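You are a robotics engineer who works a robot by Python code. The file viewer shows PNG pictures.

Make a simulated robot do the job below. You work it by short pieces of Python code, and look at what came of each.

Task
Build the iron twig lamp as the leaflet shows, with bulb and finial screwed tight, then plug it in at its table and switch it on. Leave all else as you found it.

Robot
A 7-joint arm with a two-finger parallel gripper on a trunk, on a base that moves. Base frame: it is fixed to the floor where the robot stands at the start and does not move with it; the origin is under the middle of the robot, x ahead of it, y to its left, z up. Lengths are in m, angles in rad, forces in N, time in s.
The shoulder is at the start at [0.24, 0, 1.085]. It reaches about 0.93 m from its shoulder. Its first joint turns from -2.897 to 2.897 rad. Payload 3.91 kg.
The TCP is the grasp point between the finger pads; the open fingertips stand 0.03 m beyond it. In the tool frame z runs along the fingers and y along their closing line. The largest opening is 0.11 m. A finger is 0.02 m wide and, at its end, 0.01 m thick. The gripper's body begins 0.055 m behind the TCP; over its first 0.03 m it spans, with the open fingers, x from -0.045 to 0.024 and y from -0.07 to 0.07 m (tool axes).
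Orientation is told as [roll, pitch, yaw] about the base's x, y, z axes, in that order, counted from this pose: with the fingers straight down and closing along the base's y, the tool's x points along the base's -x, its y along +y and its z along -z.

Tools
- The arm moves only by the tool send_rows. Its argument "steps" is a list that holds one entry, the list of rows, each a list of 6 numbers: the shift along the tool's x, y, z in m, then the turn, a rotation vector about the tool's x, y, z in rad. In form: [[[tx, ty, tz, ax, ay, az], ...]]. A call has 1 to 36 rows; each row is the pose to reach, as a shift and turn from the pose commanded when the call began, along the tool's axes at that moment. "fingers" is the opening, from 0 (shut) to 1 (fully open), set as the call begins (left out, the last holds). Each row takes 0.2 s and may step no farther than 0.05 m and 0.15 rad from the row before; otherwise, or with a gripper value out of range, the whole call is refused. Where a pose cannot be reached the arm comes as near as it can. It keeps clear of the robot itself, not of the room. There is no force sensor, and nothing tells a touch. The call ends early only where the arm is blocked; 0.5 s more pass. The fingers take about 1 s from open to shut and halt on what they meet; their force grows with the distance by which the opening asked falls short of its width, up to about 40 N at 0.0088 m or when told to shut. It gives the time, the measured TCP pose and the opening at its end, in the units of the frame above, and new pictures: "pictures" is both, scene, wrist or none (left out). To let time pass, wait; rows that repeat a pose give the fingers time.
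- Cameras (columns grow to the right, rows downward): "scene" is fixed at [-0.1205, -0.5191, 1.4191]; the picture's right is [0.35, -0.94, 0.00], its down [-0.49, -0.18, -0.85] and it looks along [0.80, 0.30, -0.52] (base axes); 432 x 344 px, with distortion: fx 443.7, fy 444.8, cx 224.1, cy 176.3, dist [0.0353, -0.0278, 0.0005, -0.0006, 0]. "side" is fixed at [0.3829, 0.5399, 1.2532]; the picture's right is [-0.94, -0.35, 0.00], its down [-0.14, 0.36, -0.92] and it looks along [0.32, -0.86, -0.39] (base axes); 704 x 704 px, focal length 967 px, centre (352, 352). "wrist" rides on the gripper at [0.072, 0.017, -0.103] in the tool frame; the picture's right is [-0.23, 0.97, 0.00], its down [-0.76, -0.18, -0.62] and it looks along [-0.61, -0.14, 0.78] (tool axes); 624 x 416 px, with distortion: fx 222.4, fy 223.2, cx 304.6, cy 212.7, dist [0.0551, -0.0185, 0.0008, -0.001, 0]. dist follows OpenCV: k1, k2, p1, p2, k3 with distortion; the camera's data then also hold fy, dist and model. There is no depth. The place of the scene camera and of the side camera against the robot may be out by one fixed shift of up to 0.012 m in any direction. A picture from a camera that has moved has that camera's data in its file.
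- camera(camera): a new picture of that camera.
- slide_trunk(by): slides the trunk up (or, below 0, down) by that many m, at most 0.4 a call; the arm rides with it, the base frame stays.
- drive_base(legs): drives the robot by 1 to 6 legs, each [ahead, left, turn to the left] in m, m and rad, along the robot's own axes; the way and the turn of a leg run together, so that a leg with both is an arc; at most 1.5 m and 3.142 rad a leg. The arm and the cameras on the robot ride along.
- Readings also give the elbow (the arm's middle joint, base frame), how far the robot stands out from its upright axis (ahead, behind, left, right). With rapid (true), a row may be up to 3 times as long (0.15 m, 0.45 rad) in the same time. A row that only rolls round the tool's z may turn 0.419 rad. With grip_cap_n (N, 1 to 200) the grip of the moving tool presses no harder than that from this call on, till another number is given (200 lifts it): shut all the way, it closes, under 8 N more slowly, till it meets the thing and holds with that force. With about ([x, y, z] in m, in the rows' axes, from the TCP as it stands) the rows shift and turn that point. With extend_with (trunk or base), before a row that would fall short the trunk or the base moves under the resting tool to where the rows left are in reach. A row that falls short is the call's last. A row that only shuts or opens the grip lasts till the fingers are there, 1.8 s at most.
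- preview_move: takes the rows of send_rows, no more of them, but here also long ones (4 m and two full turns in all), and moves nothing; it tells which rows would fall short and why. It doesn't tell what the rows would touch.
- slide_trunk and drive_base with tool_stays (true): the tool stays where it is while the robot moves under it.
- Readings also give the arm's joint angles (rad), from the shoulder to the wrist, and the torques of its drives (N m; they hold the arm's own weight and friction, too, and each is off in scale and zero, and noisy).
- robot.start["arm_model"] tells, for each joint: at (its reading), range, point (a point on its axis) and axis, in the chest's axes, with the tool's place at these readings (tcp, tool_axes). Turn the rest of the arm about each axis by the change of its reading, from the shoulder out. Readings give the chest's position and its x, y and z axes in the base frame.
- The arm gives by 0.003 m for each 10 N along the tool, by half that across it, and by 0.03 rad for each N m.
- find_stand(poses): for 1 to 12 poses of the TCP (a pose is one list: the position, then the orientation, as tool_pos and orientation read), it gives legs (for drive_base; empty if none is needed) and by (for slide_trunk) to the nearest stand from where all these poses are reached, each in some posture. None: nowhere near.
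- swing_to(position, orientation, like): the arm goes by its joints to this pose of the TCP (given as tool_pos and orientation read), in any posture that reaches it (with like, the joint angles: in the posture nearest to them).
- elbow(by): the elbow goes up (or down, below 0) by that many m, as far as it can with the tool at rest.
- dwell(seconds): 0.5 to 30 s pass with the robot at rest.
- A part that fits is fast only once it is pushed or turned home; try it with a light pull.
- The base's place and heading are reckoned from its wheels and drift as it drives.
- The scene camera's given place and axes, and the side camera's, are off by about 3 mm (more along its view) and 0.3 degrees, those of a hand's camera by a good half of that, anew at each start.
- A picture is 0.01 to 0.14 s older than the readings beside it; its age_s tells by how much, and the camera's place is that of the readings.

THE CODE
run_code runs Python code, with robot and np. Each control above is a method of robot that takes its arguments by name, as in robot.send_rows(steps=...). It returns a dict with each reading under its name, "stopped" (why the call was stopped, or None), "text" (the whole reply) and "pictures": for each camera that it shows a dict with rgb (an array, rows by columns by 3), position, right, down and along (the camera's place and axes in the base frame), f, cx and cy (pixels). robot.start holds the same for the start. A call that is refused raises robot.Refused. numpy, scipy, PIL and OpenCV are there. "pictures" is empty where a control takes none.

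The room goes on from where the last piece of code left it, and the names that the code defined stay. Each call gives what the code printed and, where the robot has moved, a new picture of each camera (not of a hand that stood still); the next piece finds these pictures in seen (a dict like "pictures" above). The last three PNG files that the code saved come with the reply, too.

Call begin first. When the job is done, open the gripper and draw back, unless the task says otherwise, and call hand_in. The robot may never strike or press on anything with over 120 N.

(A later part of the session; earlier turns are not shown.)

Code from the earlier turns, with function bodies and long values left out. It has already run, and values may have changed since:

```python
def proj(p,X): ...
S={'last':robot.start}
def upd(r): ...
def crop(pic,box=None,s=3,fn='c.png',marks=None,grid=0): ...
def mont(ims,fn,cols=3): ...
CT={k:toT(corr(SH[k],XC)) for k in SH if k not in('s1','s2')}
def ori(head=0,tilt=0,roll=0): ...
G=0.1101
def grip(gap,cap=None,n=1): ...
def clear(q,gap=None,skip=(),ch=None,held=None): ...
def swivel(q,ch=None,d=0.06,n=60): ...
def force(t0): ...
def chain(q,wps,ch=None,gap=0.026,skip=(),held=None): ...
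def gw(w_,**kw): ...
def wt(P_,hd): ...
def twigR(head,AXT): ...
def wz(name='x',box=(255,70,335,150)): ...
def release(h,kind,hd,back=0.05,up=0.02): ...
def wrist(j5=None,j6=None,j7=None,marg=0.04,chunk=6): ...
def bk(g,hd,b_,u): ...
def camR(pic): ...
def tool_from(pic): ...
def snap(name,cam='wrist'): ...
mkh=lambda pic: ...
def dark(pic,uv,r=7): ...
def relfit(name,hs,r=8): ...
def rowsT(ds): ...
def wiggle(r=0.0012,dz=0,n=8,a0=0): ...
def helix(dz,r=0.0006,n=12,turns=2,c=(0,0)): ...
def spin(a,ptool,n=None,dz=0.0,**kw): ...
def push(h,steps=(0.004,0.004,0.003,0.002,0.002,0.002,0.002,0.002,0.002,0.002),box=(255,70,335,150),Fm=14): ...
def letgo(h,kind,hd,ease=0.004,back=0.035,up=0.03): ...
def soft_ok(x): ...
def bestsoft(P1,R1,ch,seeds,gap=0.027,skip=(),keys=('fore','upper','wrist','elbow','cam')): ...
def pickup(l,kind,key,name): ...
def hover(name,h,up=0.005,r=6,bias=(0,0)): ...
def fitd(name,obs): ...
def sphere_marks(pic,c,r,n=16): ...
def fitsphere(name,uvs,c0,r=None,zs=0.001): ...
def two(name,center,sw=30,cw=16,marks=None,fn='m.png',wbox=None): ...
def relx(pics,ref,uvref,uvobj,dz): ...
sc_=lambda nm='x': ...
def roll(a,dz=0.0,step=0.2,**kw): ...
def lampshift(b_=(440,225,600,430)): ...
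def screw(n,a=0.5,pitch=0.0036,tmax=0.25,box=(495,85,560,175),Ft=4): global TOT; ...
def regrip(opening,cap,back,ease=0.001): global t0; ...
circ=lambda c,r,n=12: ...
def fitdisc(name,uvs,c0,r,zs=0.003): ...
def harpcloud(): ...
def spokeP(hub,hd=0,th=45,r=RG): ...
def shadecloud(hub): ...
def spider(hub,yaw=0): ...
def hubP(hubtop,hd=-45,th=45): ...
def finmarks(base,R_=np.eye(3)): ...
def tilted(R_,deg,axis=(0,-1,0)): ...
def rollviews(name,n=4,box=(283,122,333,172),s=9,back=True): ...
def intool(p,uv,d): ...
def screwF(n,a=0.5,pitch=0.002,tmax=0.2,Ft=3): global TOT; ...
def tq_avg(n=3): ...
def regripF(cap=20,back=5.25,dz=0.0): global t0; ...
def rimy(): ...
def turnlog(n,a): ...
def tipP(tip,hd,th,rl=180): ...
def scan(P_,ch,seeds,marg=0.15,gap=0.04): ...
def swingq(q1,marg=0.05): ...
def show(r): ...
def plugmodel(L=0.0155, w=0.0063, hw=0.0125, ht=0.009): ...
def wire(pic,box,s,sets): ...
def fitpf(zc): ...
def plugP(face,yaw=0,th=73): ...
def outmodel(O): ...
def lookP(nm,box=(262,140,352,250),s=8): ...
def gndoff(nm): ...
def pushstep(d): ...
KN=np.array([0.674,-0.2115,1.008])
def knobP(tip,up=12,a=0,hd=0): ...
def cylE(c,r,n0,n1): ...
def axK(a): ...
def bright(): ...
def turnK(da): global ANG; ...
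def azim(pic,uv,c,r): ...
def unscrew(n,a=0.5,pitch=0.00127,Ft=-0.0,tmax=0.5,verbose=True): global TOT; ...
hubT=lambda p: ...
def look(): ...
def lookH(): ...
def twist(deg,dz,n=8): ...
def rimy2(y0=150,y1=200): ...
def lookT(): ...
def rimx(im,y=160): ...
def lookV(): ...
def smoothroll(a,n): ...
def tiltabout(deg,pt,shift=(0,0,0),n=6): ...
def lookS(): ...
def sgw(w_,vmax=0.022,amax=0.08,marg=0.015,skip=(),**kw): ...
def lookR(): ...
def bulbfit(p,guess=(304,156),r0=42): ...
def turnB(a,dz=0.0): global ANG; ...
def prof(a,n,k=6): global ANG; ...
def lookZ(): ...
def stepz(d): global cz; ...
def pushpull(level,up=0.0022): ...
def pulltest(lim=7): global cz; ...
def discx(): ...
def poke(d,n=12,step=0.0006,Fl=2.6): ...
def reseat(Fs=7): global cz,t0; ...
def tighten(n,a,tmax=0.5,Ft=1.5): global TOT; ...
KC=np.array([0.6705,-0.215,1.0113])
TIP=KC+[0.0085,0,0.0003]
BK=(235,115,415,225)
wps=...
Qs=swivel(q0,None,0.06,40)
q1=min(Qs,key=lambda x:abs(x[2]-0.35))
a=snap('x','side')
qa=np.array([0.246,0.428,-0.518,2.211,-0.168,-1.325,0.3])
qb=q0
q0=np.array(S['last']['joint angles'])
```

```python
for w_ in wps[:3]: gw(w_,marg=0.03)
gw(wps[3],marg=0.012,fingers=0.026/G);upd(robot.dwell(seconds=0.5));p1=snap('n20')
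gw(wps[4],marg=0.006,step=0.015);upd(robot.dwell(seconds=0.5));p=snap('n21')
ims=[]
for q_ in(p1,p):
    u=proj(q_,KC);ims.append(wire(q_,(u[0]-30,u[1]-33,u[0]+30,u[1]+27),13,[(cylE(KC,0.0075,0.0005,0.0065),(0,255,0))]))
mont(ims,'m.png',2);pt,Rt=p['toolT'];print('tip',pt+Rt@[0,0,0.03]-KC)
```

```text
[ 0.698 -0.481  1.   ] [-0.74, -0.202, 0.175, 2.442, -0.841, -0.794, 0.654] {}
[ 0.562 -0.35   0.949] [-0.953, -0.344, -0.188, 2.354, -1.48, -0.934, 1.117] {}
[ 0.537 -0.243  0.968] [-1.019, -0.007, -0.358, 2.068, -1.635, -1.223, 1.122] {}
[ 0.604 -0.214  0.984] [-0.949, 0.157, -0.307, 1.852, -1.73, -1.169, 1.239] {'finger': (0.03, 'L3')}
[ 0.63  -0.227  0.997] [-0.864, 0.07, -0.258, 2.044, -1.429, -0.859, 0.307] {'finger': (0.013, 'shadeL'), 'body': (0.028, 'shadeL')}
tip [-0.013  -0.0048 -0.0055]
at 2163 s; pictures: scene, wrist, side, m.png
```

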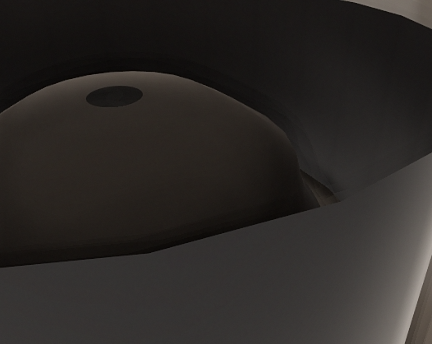

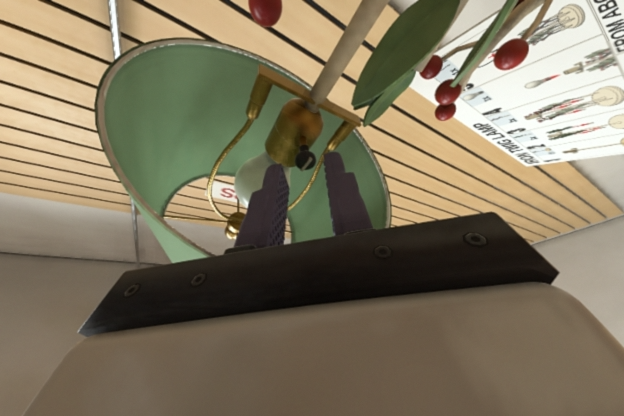

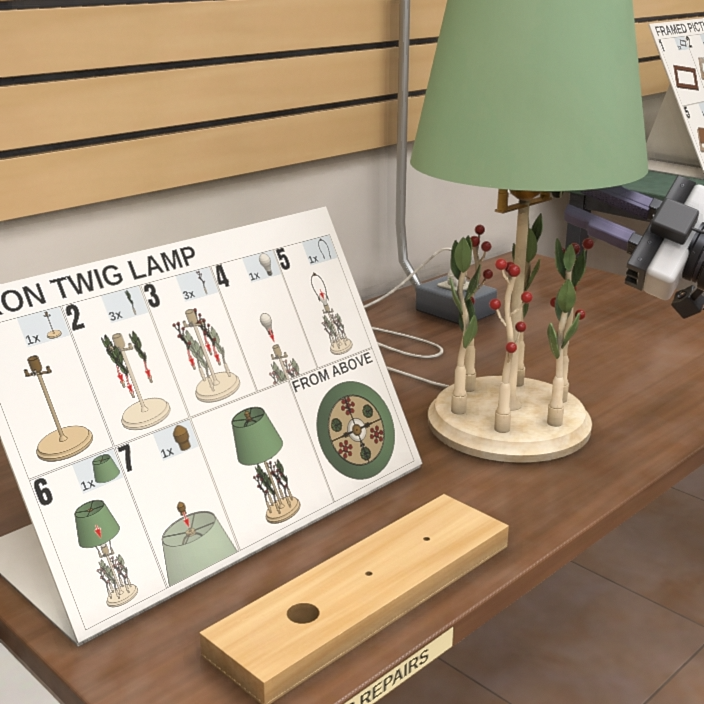

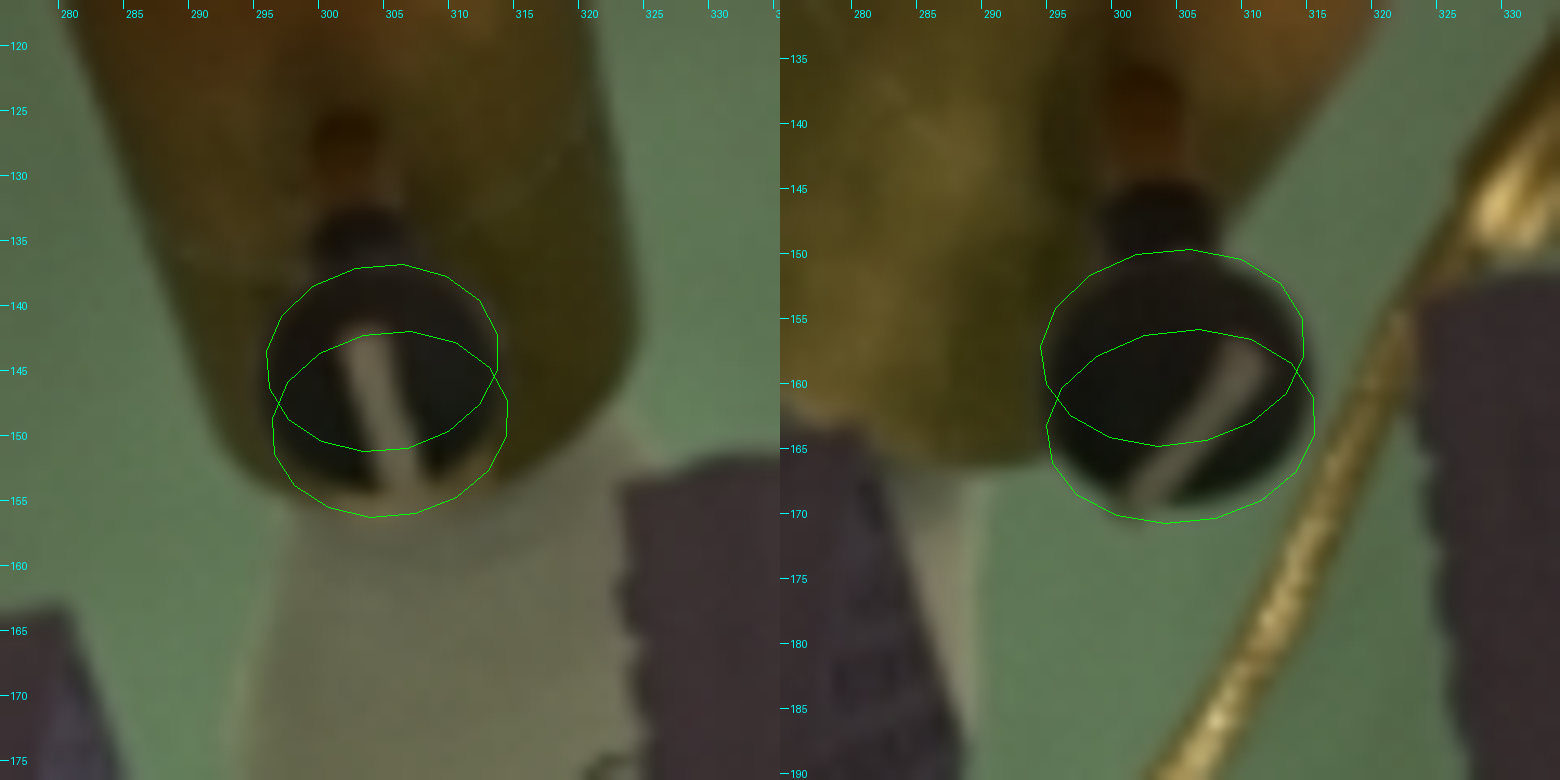

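```python
gw(knobP(TIP,20,-42),marg=0.001,step=0.007);t0=tq_avg(2);snap('x','side');print(lampshift())
r=grip(0,cap=5,n=2);r=grip(0,cap=20,n=2);print(r['finger_gap'],force(t0)[0])
ims=[crop(snap('k11'),BK,2.7,None)]
ANG=-42;b0=bright()
for da in(14,14,14,14,14,12,11):
    c_=clear(np.array(S['last']['joint angles']))
    if min(v[0] for v in c_.values())<0.001: print('too near',c_);break
    b=turnK(da);ims.append(crop(snap('k7'),BK,2.7,None))
    if max(map(abs,lampshift()[:2]))>1.5: print('change');break
mont(ims,'m.png',4)
```

```text
[ 0.651 -0.22   1.004] [-0.845, 0.117, -0.244, 2.011, -1.386, -0.841, 0.293] {'finger': (0.012, 'shadeL'), 'body': (0.006, 'shadeL')}
[-0.0, -0.3, -0.4, 0.1]
0.0154 [-0.7 -0.8 -6.5]
-28 F [-1.8 -0.7 -7.9] t7 -0.03 gap 0.0154 lamp [-0.0, -0.3, -0.4] (array([141., 160., 123.]), array([224., 200., 165.]))
-14 F [ 1.1  3.1 -5.7] t7 -0.01 gap 0.0154 lamp [0.0, -0.3, -0.3] (array([141., 160., 123.]), array([223., 199., 164.]))
0 F [-2.8  0.6 -4. ] t7 0.08 gap 0.0154 lamp [0.0, -0.3, -0.3] (array([141., 160., 123.]), array([223., 199., 164.]))
14 F [ 0.3  2.6 -3.2] t7 0.06 gap 0.0154 lamp [0.0, -0.2, -0.3] (array([141., 160., 123.]), array([222., 198., 163.]))
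28 F [-0.4  1.9 -4.6] t7 0.04 gap 0.0154 lamp [0.0, -0.4, -0.3] (array([141., 160., 123.]), array([219., 196., 161.]))
40 F [-0.4  1.9 -2.9] t7 -0.03 gap 0.0154 lamp [0.0, -0.2, -0.3] (array([141., 160., 123.]), array([219., 195., 161.]))
51 F [ 0.6  0.1 -1.3] t7 0.16 gap 0.0154 lamp [0.0, -0.1, -0.3] (array([141., 160., 123.]), array([218., 194., 160.]))
at 2174 s; pictures: scene, wrist, side, m.png
```

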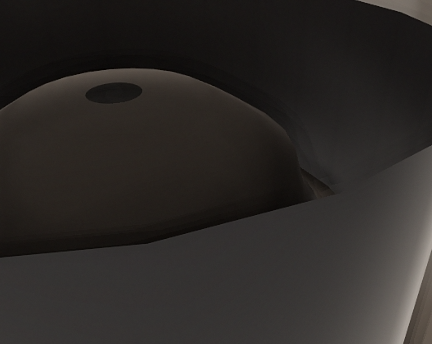

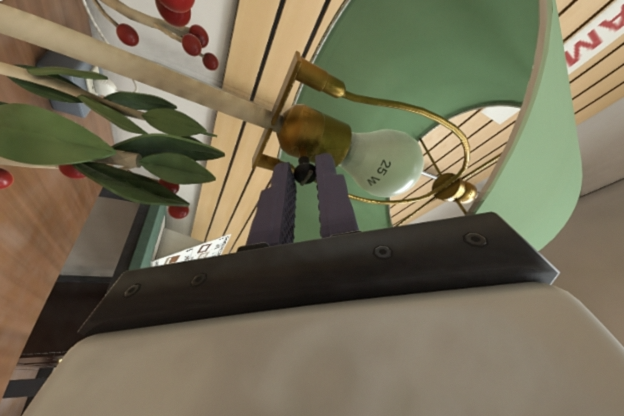

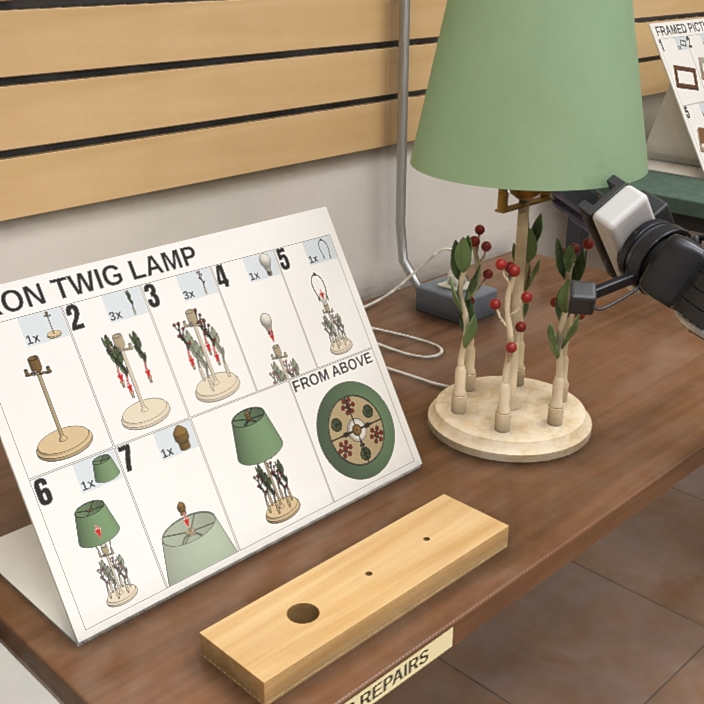

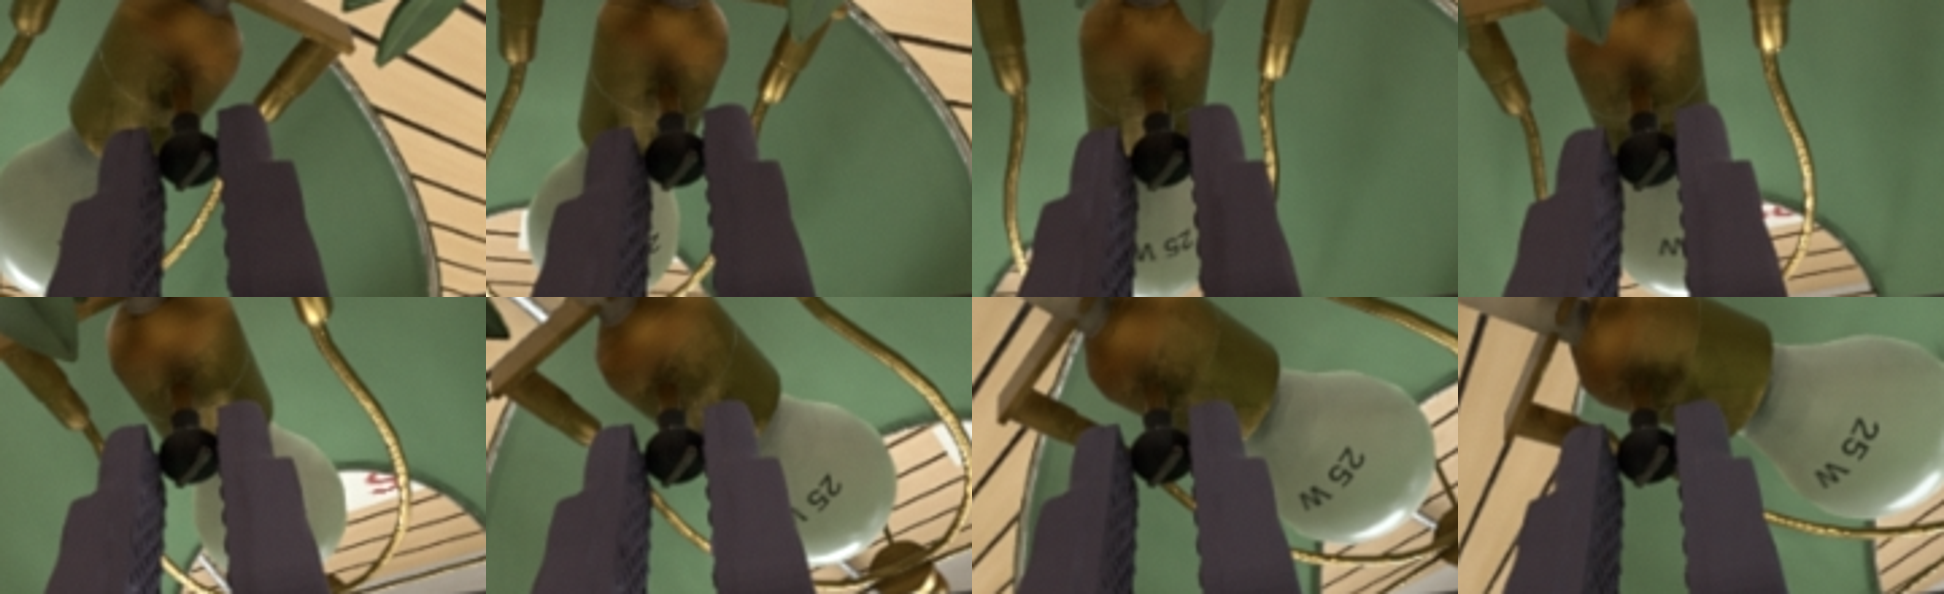

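```python
grip(0.026,cap=10,n=2);i0=crop(snap('k7'),BK,4,None)
gw(knobP(TIP-axK(40)*0.012,20,40),marg=0.002,step=0.006)
gw(knobP(TIP-axK(25)*0.028,20,25),marg=0.002,step=0.008);gw(knobP(TIP-axK(0)*0.06,20,0),marg=0.008)
upd(robot.dwell(seconds=10))
p=snap('kon');print(bright(),lampshift(),rimy2())
b=(235,95,395,215)
mont([crop(CT['koff'],b,6,None),crop(p,b,6,None)],'m.png',2)
for q_ in(CT['koff'],p):
    im=q_['rgb'].astype(float);print(np.round(im[158:168,302:318].mean((0,1))),np.round(im[120:140,365:385].mean((0,1))),np.round(im[330:380,250:400].mean((0,1))),np.round(im[20:60,450:550].mean((0,1))))
```

```text
[ 0.639 -0.205  0.999] [-0.991, 0.353, -0.257, 1.676, -1.691, -1.395, 1.88] {'finger': (0.015, 'shadeL'), 'body': (0.019, 'shadeL')}
[ 0.626 -0.209  0.995] [-0.977, 0.284, -0.281, 1.728, -1.726, -1.319, 1.656] {'finger': (0.021, 'L3')}
[ 0.595 -0.215  0.981] [-0.97, 0.152, -0.311, 1.848, -1.742, -1.199, 1.239] {'finger': (0.031, 'L3')}
(array([141., 160., 123.]), array([228., 205., 170.])) [0.0, -0.2, -0.3, 1.7] [180.6, 184.2, 186.8, 187.3, 184.1]
[118. 119.  91.] [ 95. 118.  84.] [140. 122.  99.] [211. 180. 135.]
[102. 104.  79.] [ 82. 102.  72.] [123. 107.  86.] [184. 157. 117.]
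at 2188 s; pictures: scene, wrist, side, m.png
```

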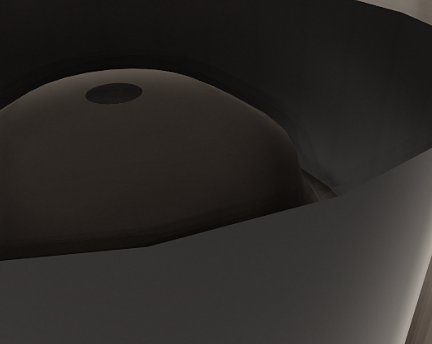

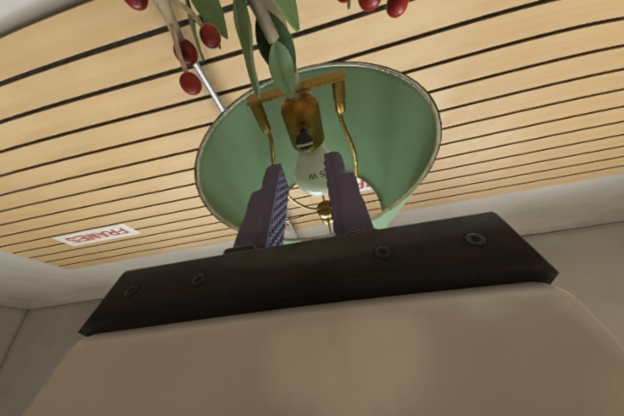

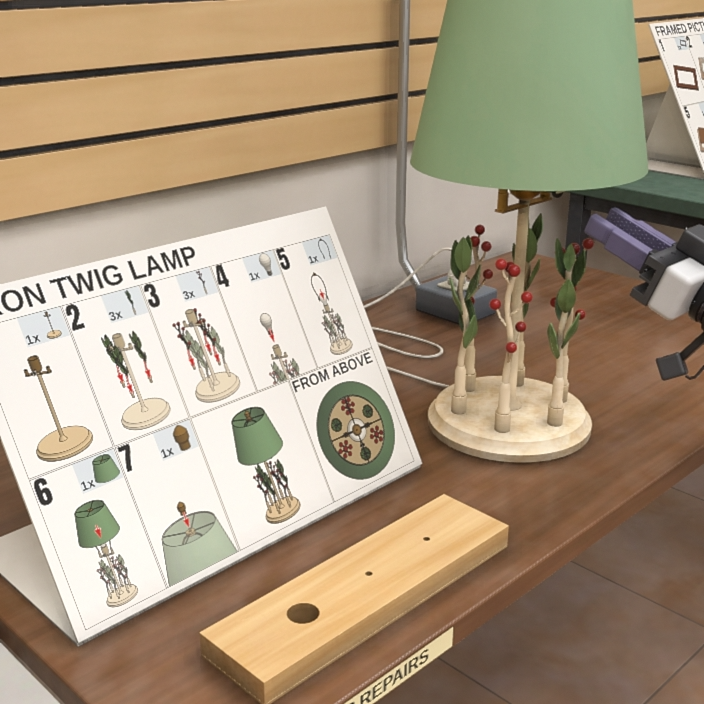

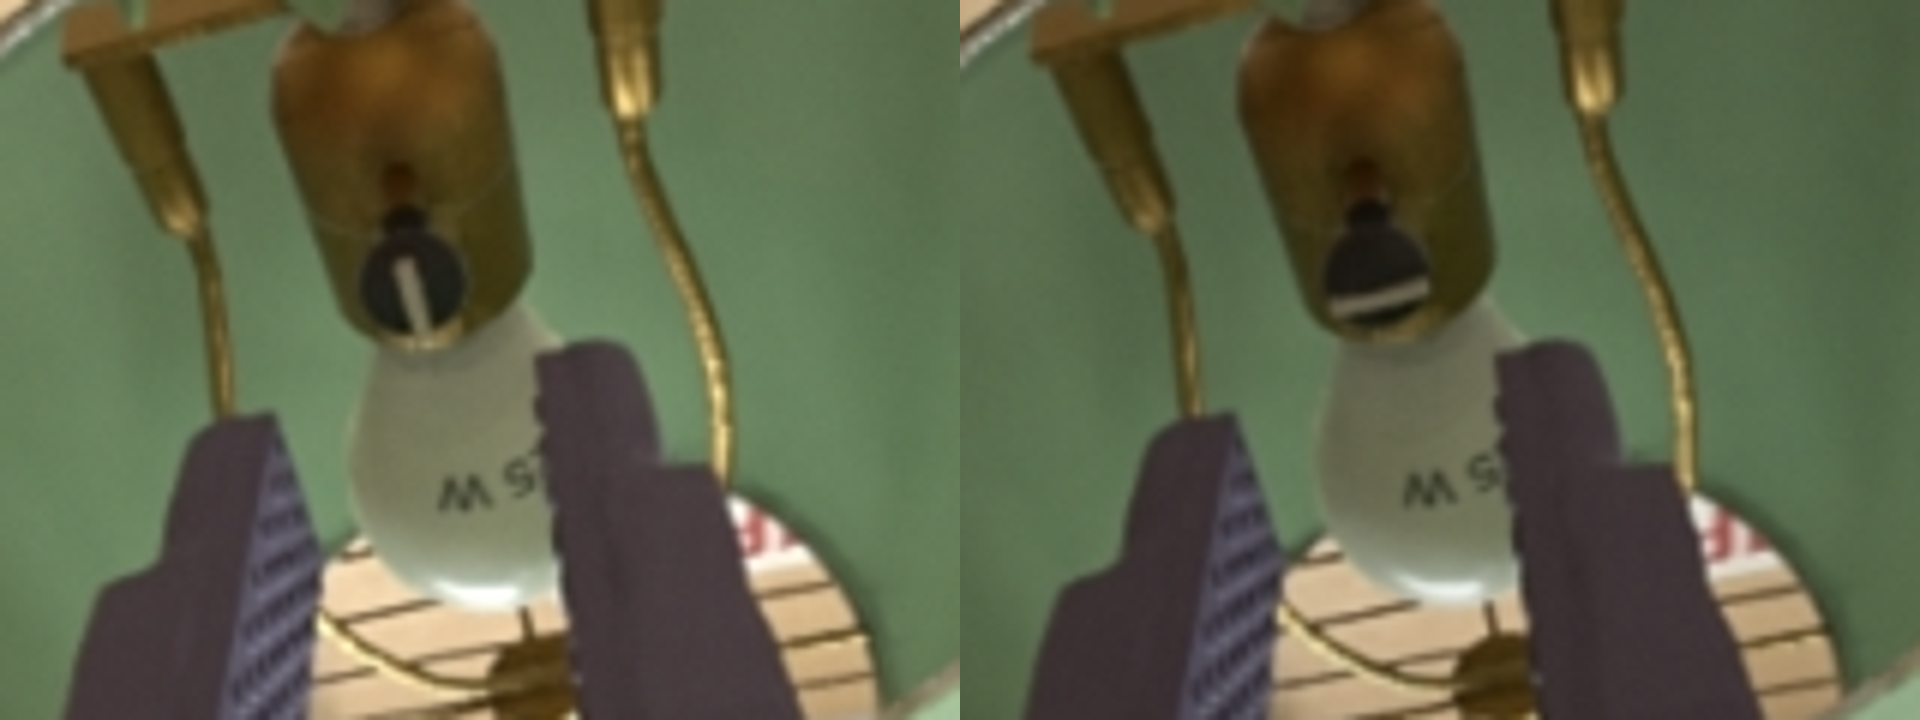

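```python
gw(knobP(KN+[-0.11,-0.03,-0.035],12,0,5),marg=0.02)
gw(([0.56,-0.35,0.95],ori(10,98,0)),marg=0.03)
q0=np.array(S['last']['joint angles'])
wps=[([0.58,-0.33,0.92],ori(38,60,0)),([0.66,-0.40,0.90],ori(68,50,0))]
Q=chain(q0,wps,gap=0.026)
a=snap('x','side');crop(a,(420,340,600,470),8,'a.png')
```

```text
[ 0.534 -0.245  0.967] [-1.016, -0.017, -0.36, 2.073, -1.635, -1.215, 1.122] {}
[ 0.56  -0.349  0.952] [-0.97, -0.333, -0.182, 2.36, -1.464, -0.949, 1.101] {}
FAIL [ 0.58 -0.33  0.92] [-0.89 -0.16  0.08  2.54 -0.13 -1.34  0.11] elb [ 0.25 -0.64  0.79] {}
ok   [ 0.66 -0.4   0.9 ] [-0.62  0.11  0.41  2.29  0.67 -1.77 -0.64] elb [ 0.33 -0.59  0.79] {}
at 2190 s; pictures: scene, wrist, side, a.png
```

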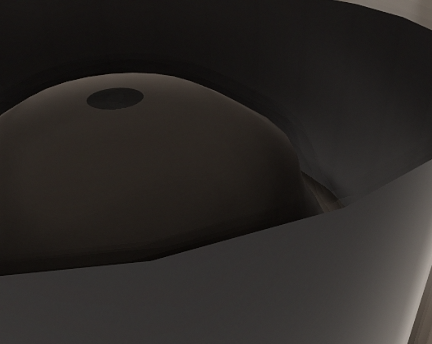

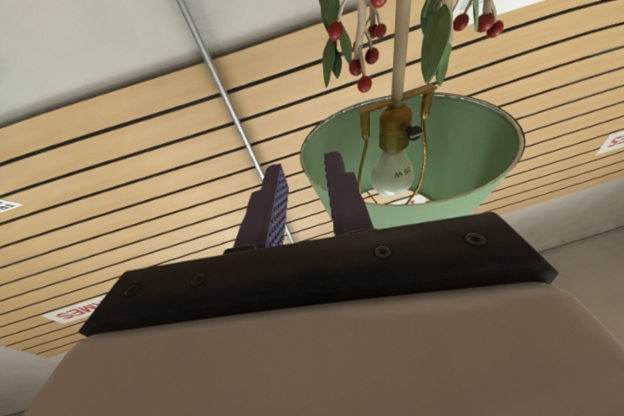

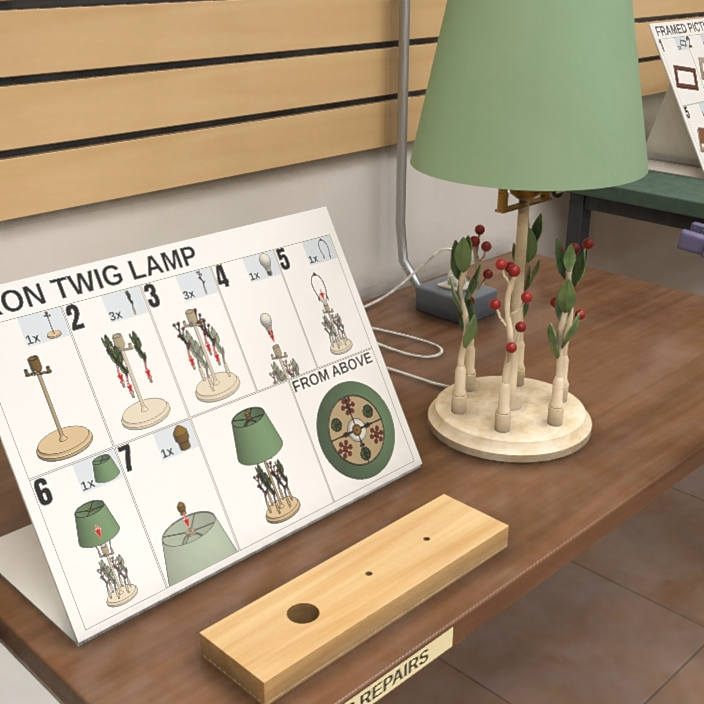

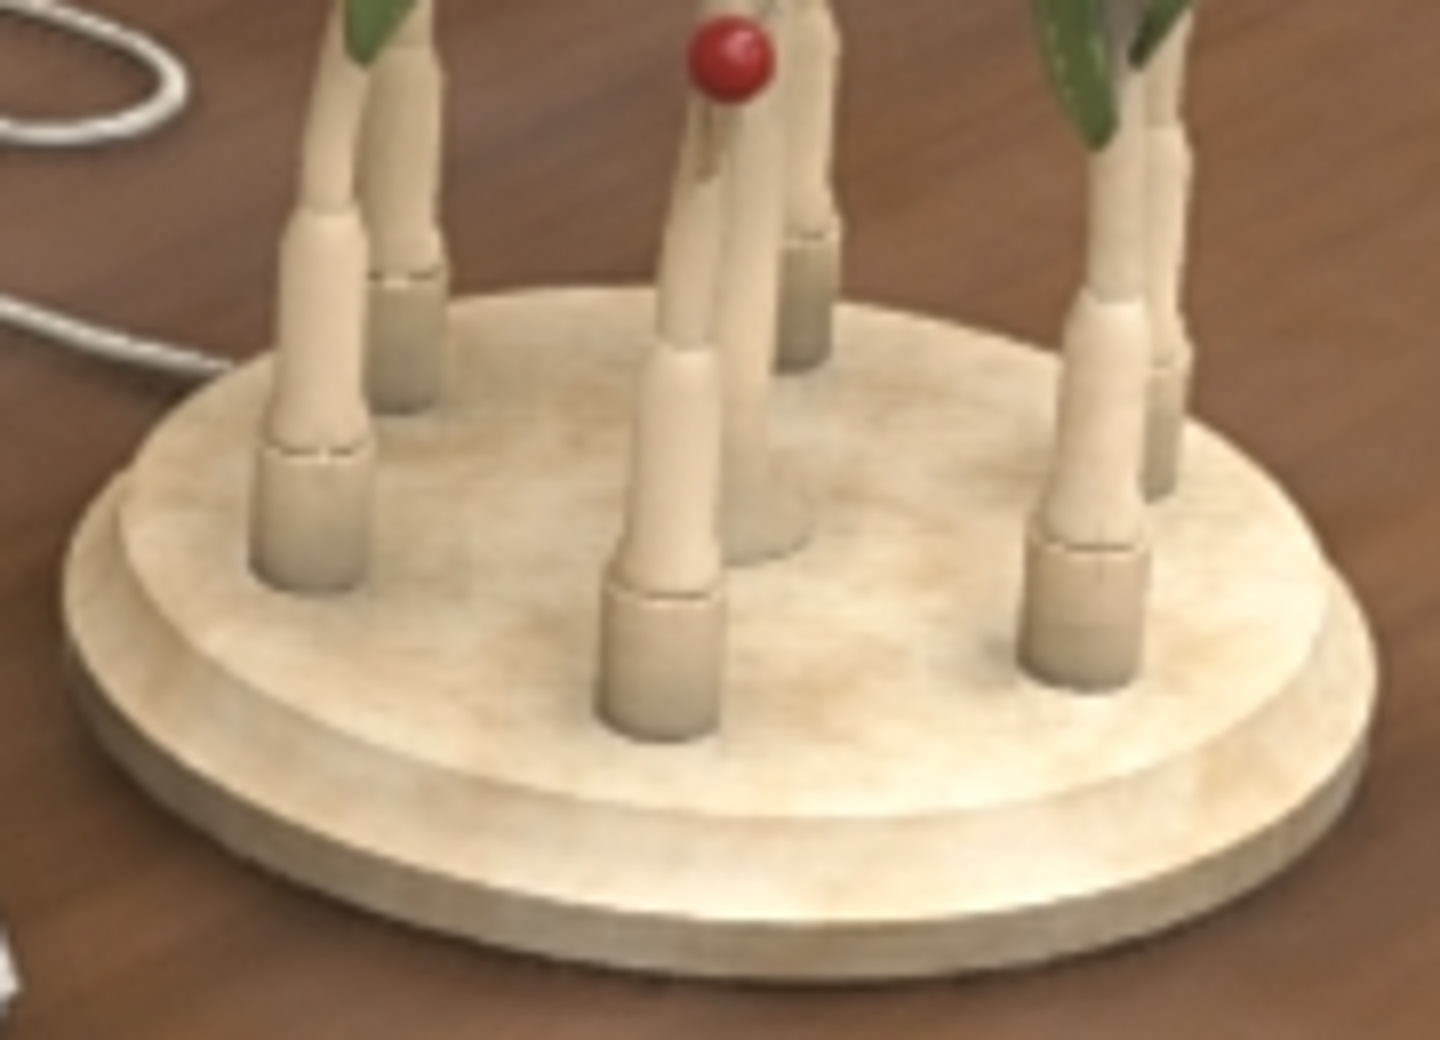

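```python
gw(([0.70,-0.48,1.0],ori(0,95,0)),marg=0.03);gw(([0.78,-0.64,1.15],ori(0,85,0)),marg=0.03)
q0=np.array(S['last']['joint angles'])
w_=([0.76,-0.62,1.10],ori(60,52,0))
Q=chain(q0,[w_],gap=0.11)
r=grip(G,cap=200,n=3);print(r['finger_gap'])
```

```text
[ 0.7   -0.479  0.998] [-0.737, -0.202, 0.166, 2.431, -0.869, -0.787, 0.675] {}
[ 0.779 -0.642  1.15 ] [-0.408, 0.464, 0.503, 2.452, 0.03, -1.393, -0.223] {}
ok   [ 0.76 -0.62  1.1 ] [ 0.52  0.76 -0.23  2.02  1.23 -1.99 -0.38] elb [ 0.51 -0.75  0.91] {}
0.11
at 2196 s; pictures: scene, wrist, side
```

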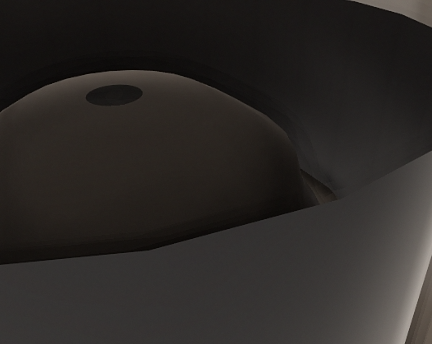

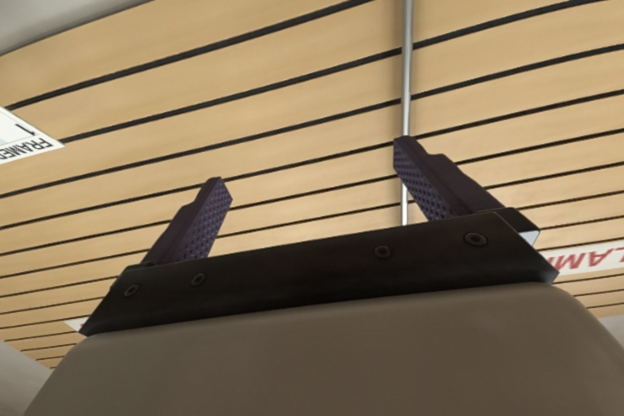

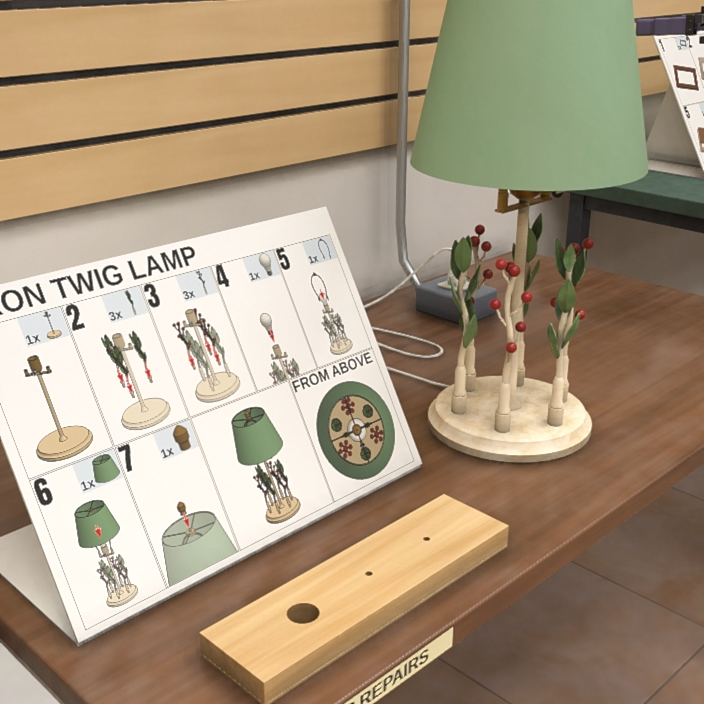

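```python
w_=([0.76,-0.64,1.12],ori(45,55,0))
gw(w_,marg=0.04);upd(robot.dwell(seconds=3))
p=snap('last');a=snap('x','side');print(lampshift(),rimy2(),rimx(a['rgb']))
crop(p,(100,0,624,270),3,None).rotate(180).save('a.png')
mont([crop(CT['sd0'],(0,0,704,704),1.2,None),crop(a,(0,0,704,704),1.2,None)],'m.png',2)
```

```text
[ 0.76  -0.639  1.119] [0.396, 0.724, -0.052, 2.136, 1.009, -2.016, -0.271] {}
[-0.0, -0.3, -0.3, 1.7] [180.5, 184.2, 186.7, 187.4, 184.1] (np.int64(414), np.int64(646))
at 2201 s; pictures: scene, wrist, side, a.png, m.png
```

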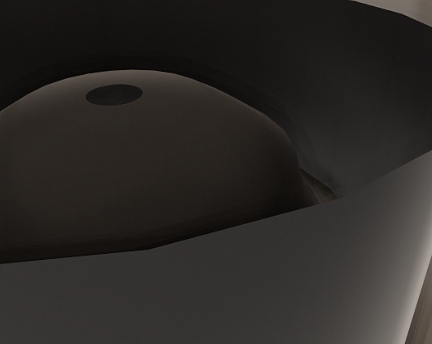

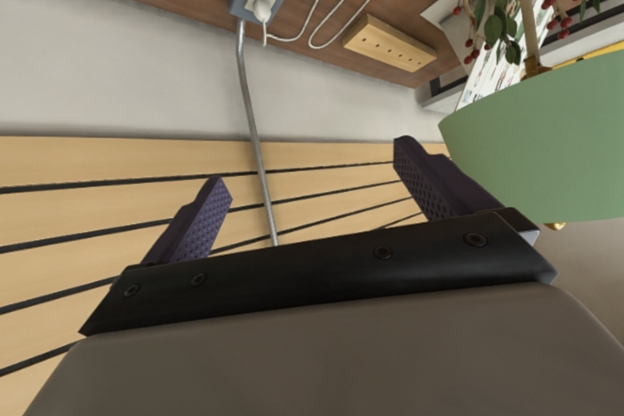

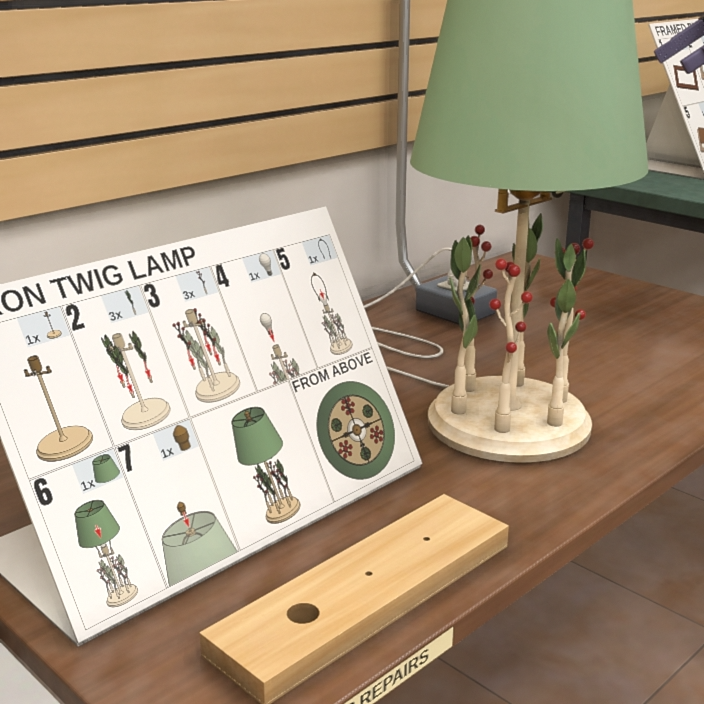

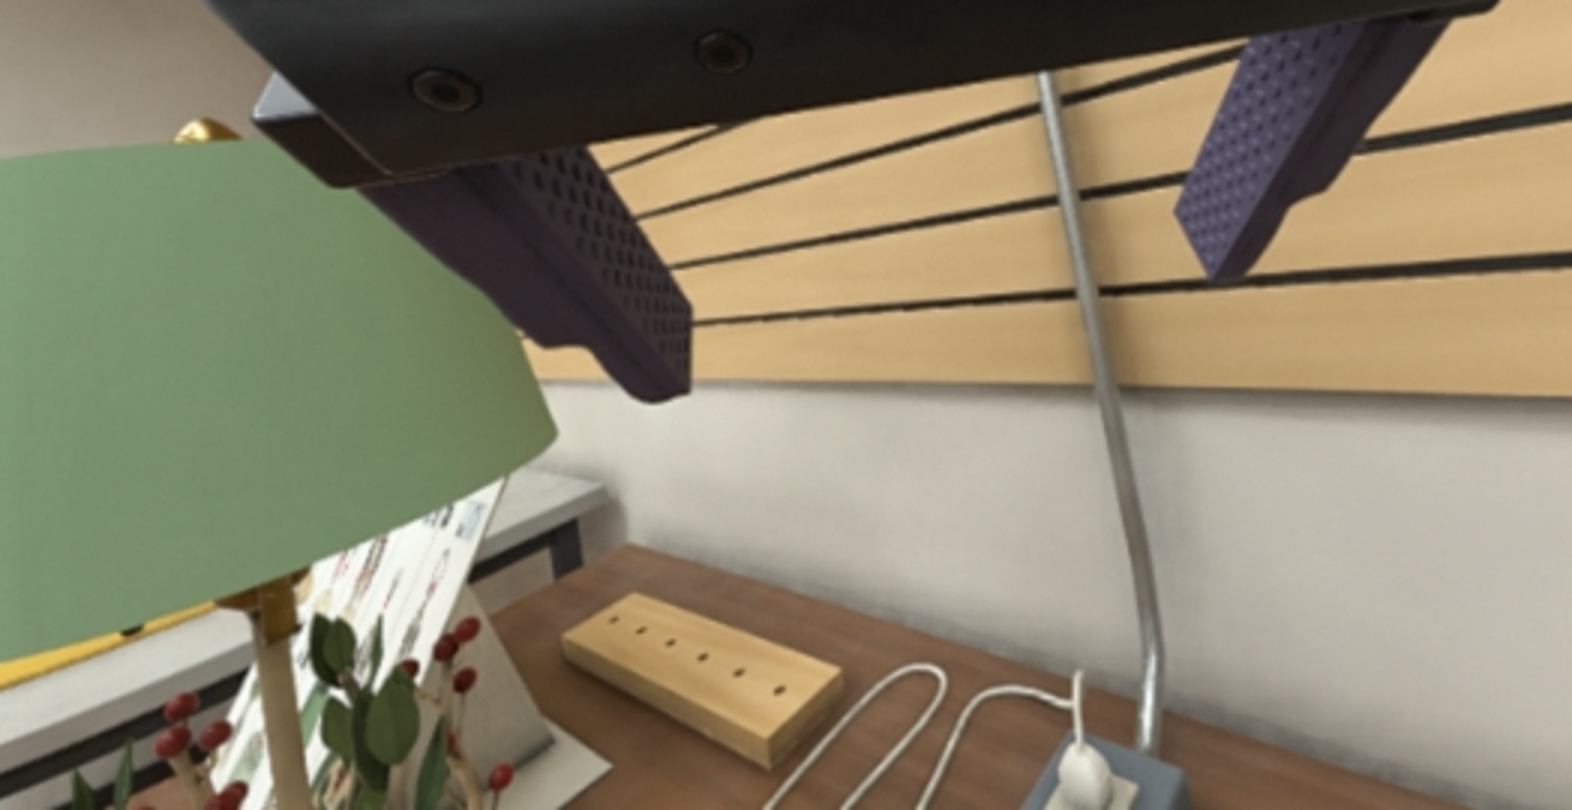

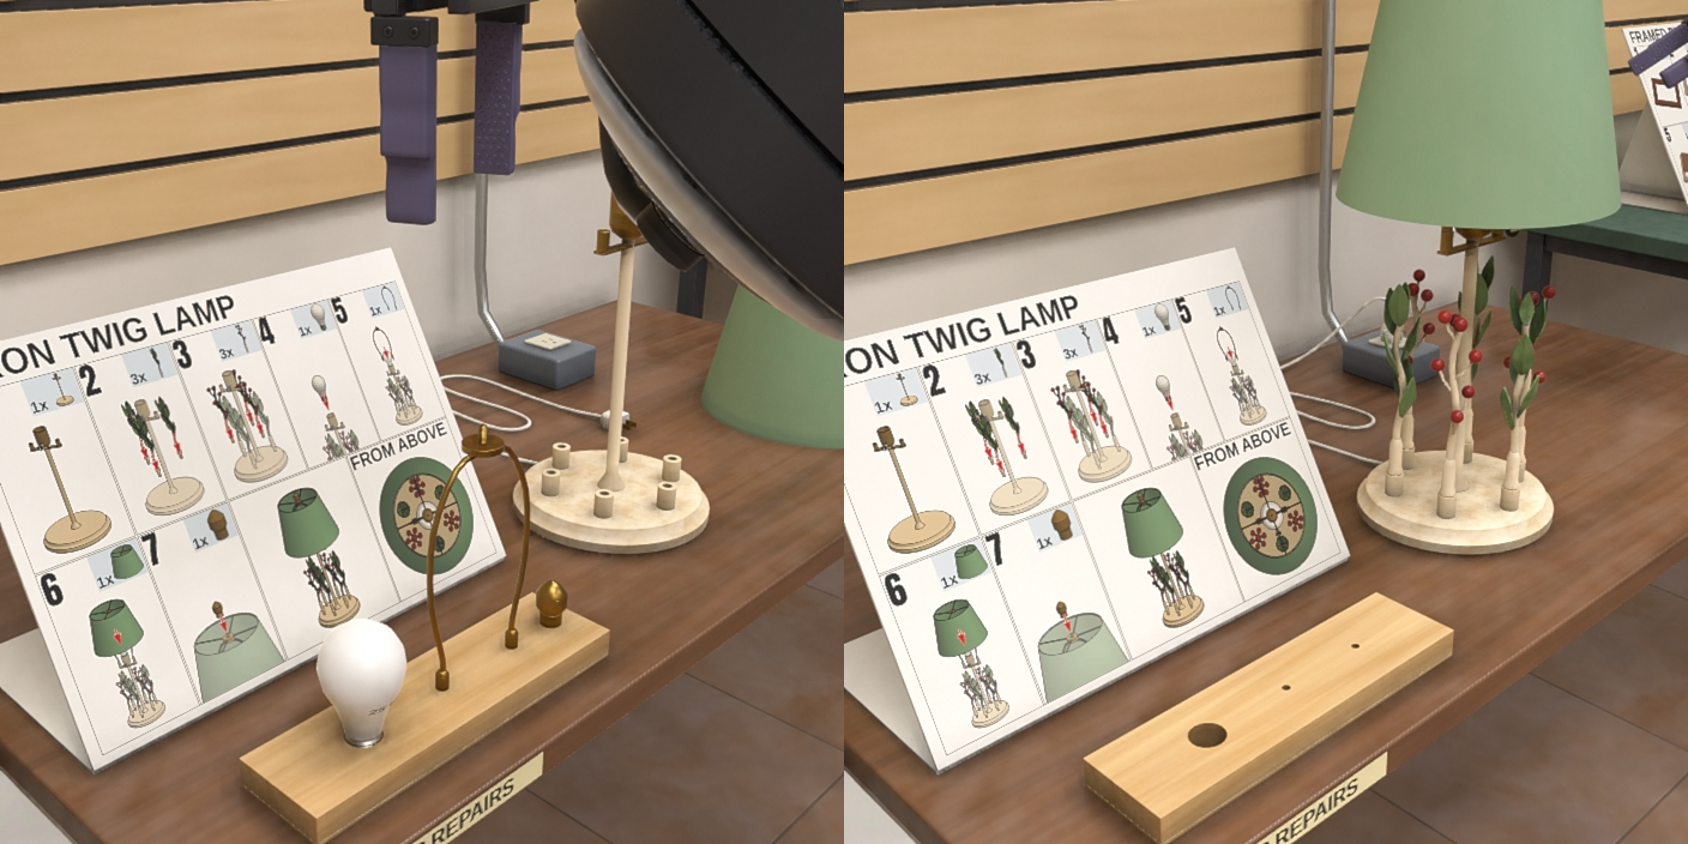

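Request:
hand_in()

```text
Handed in.
```

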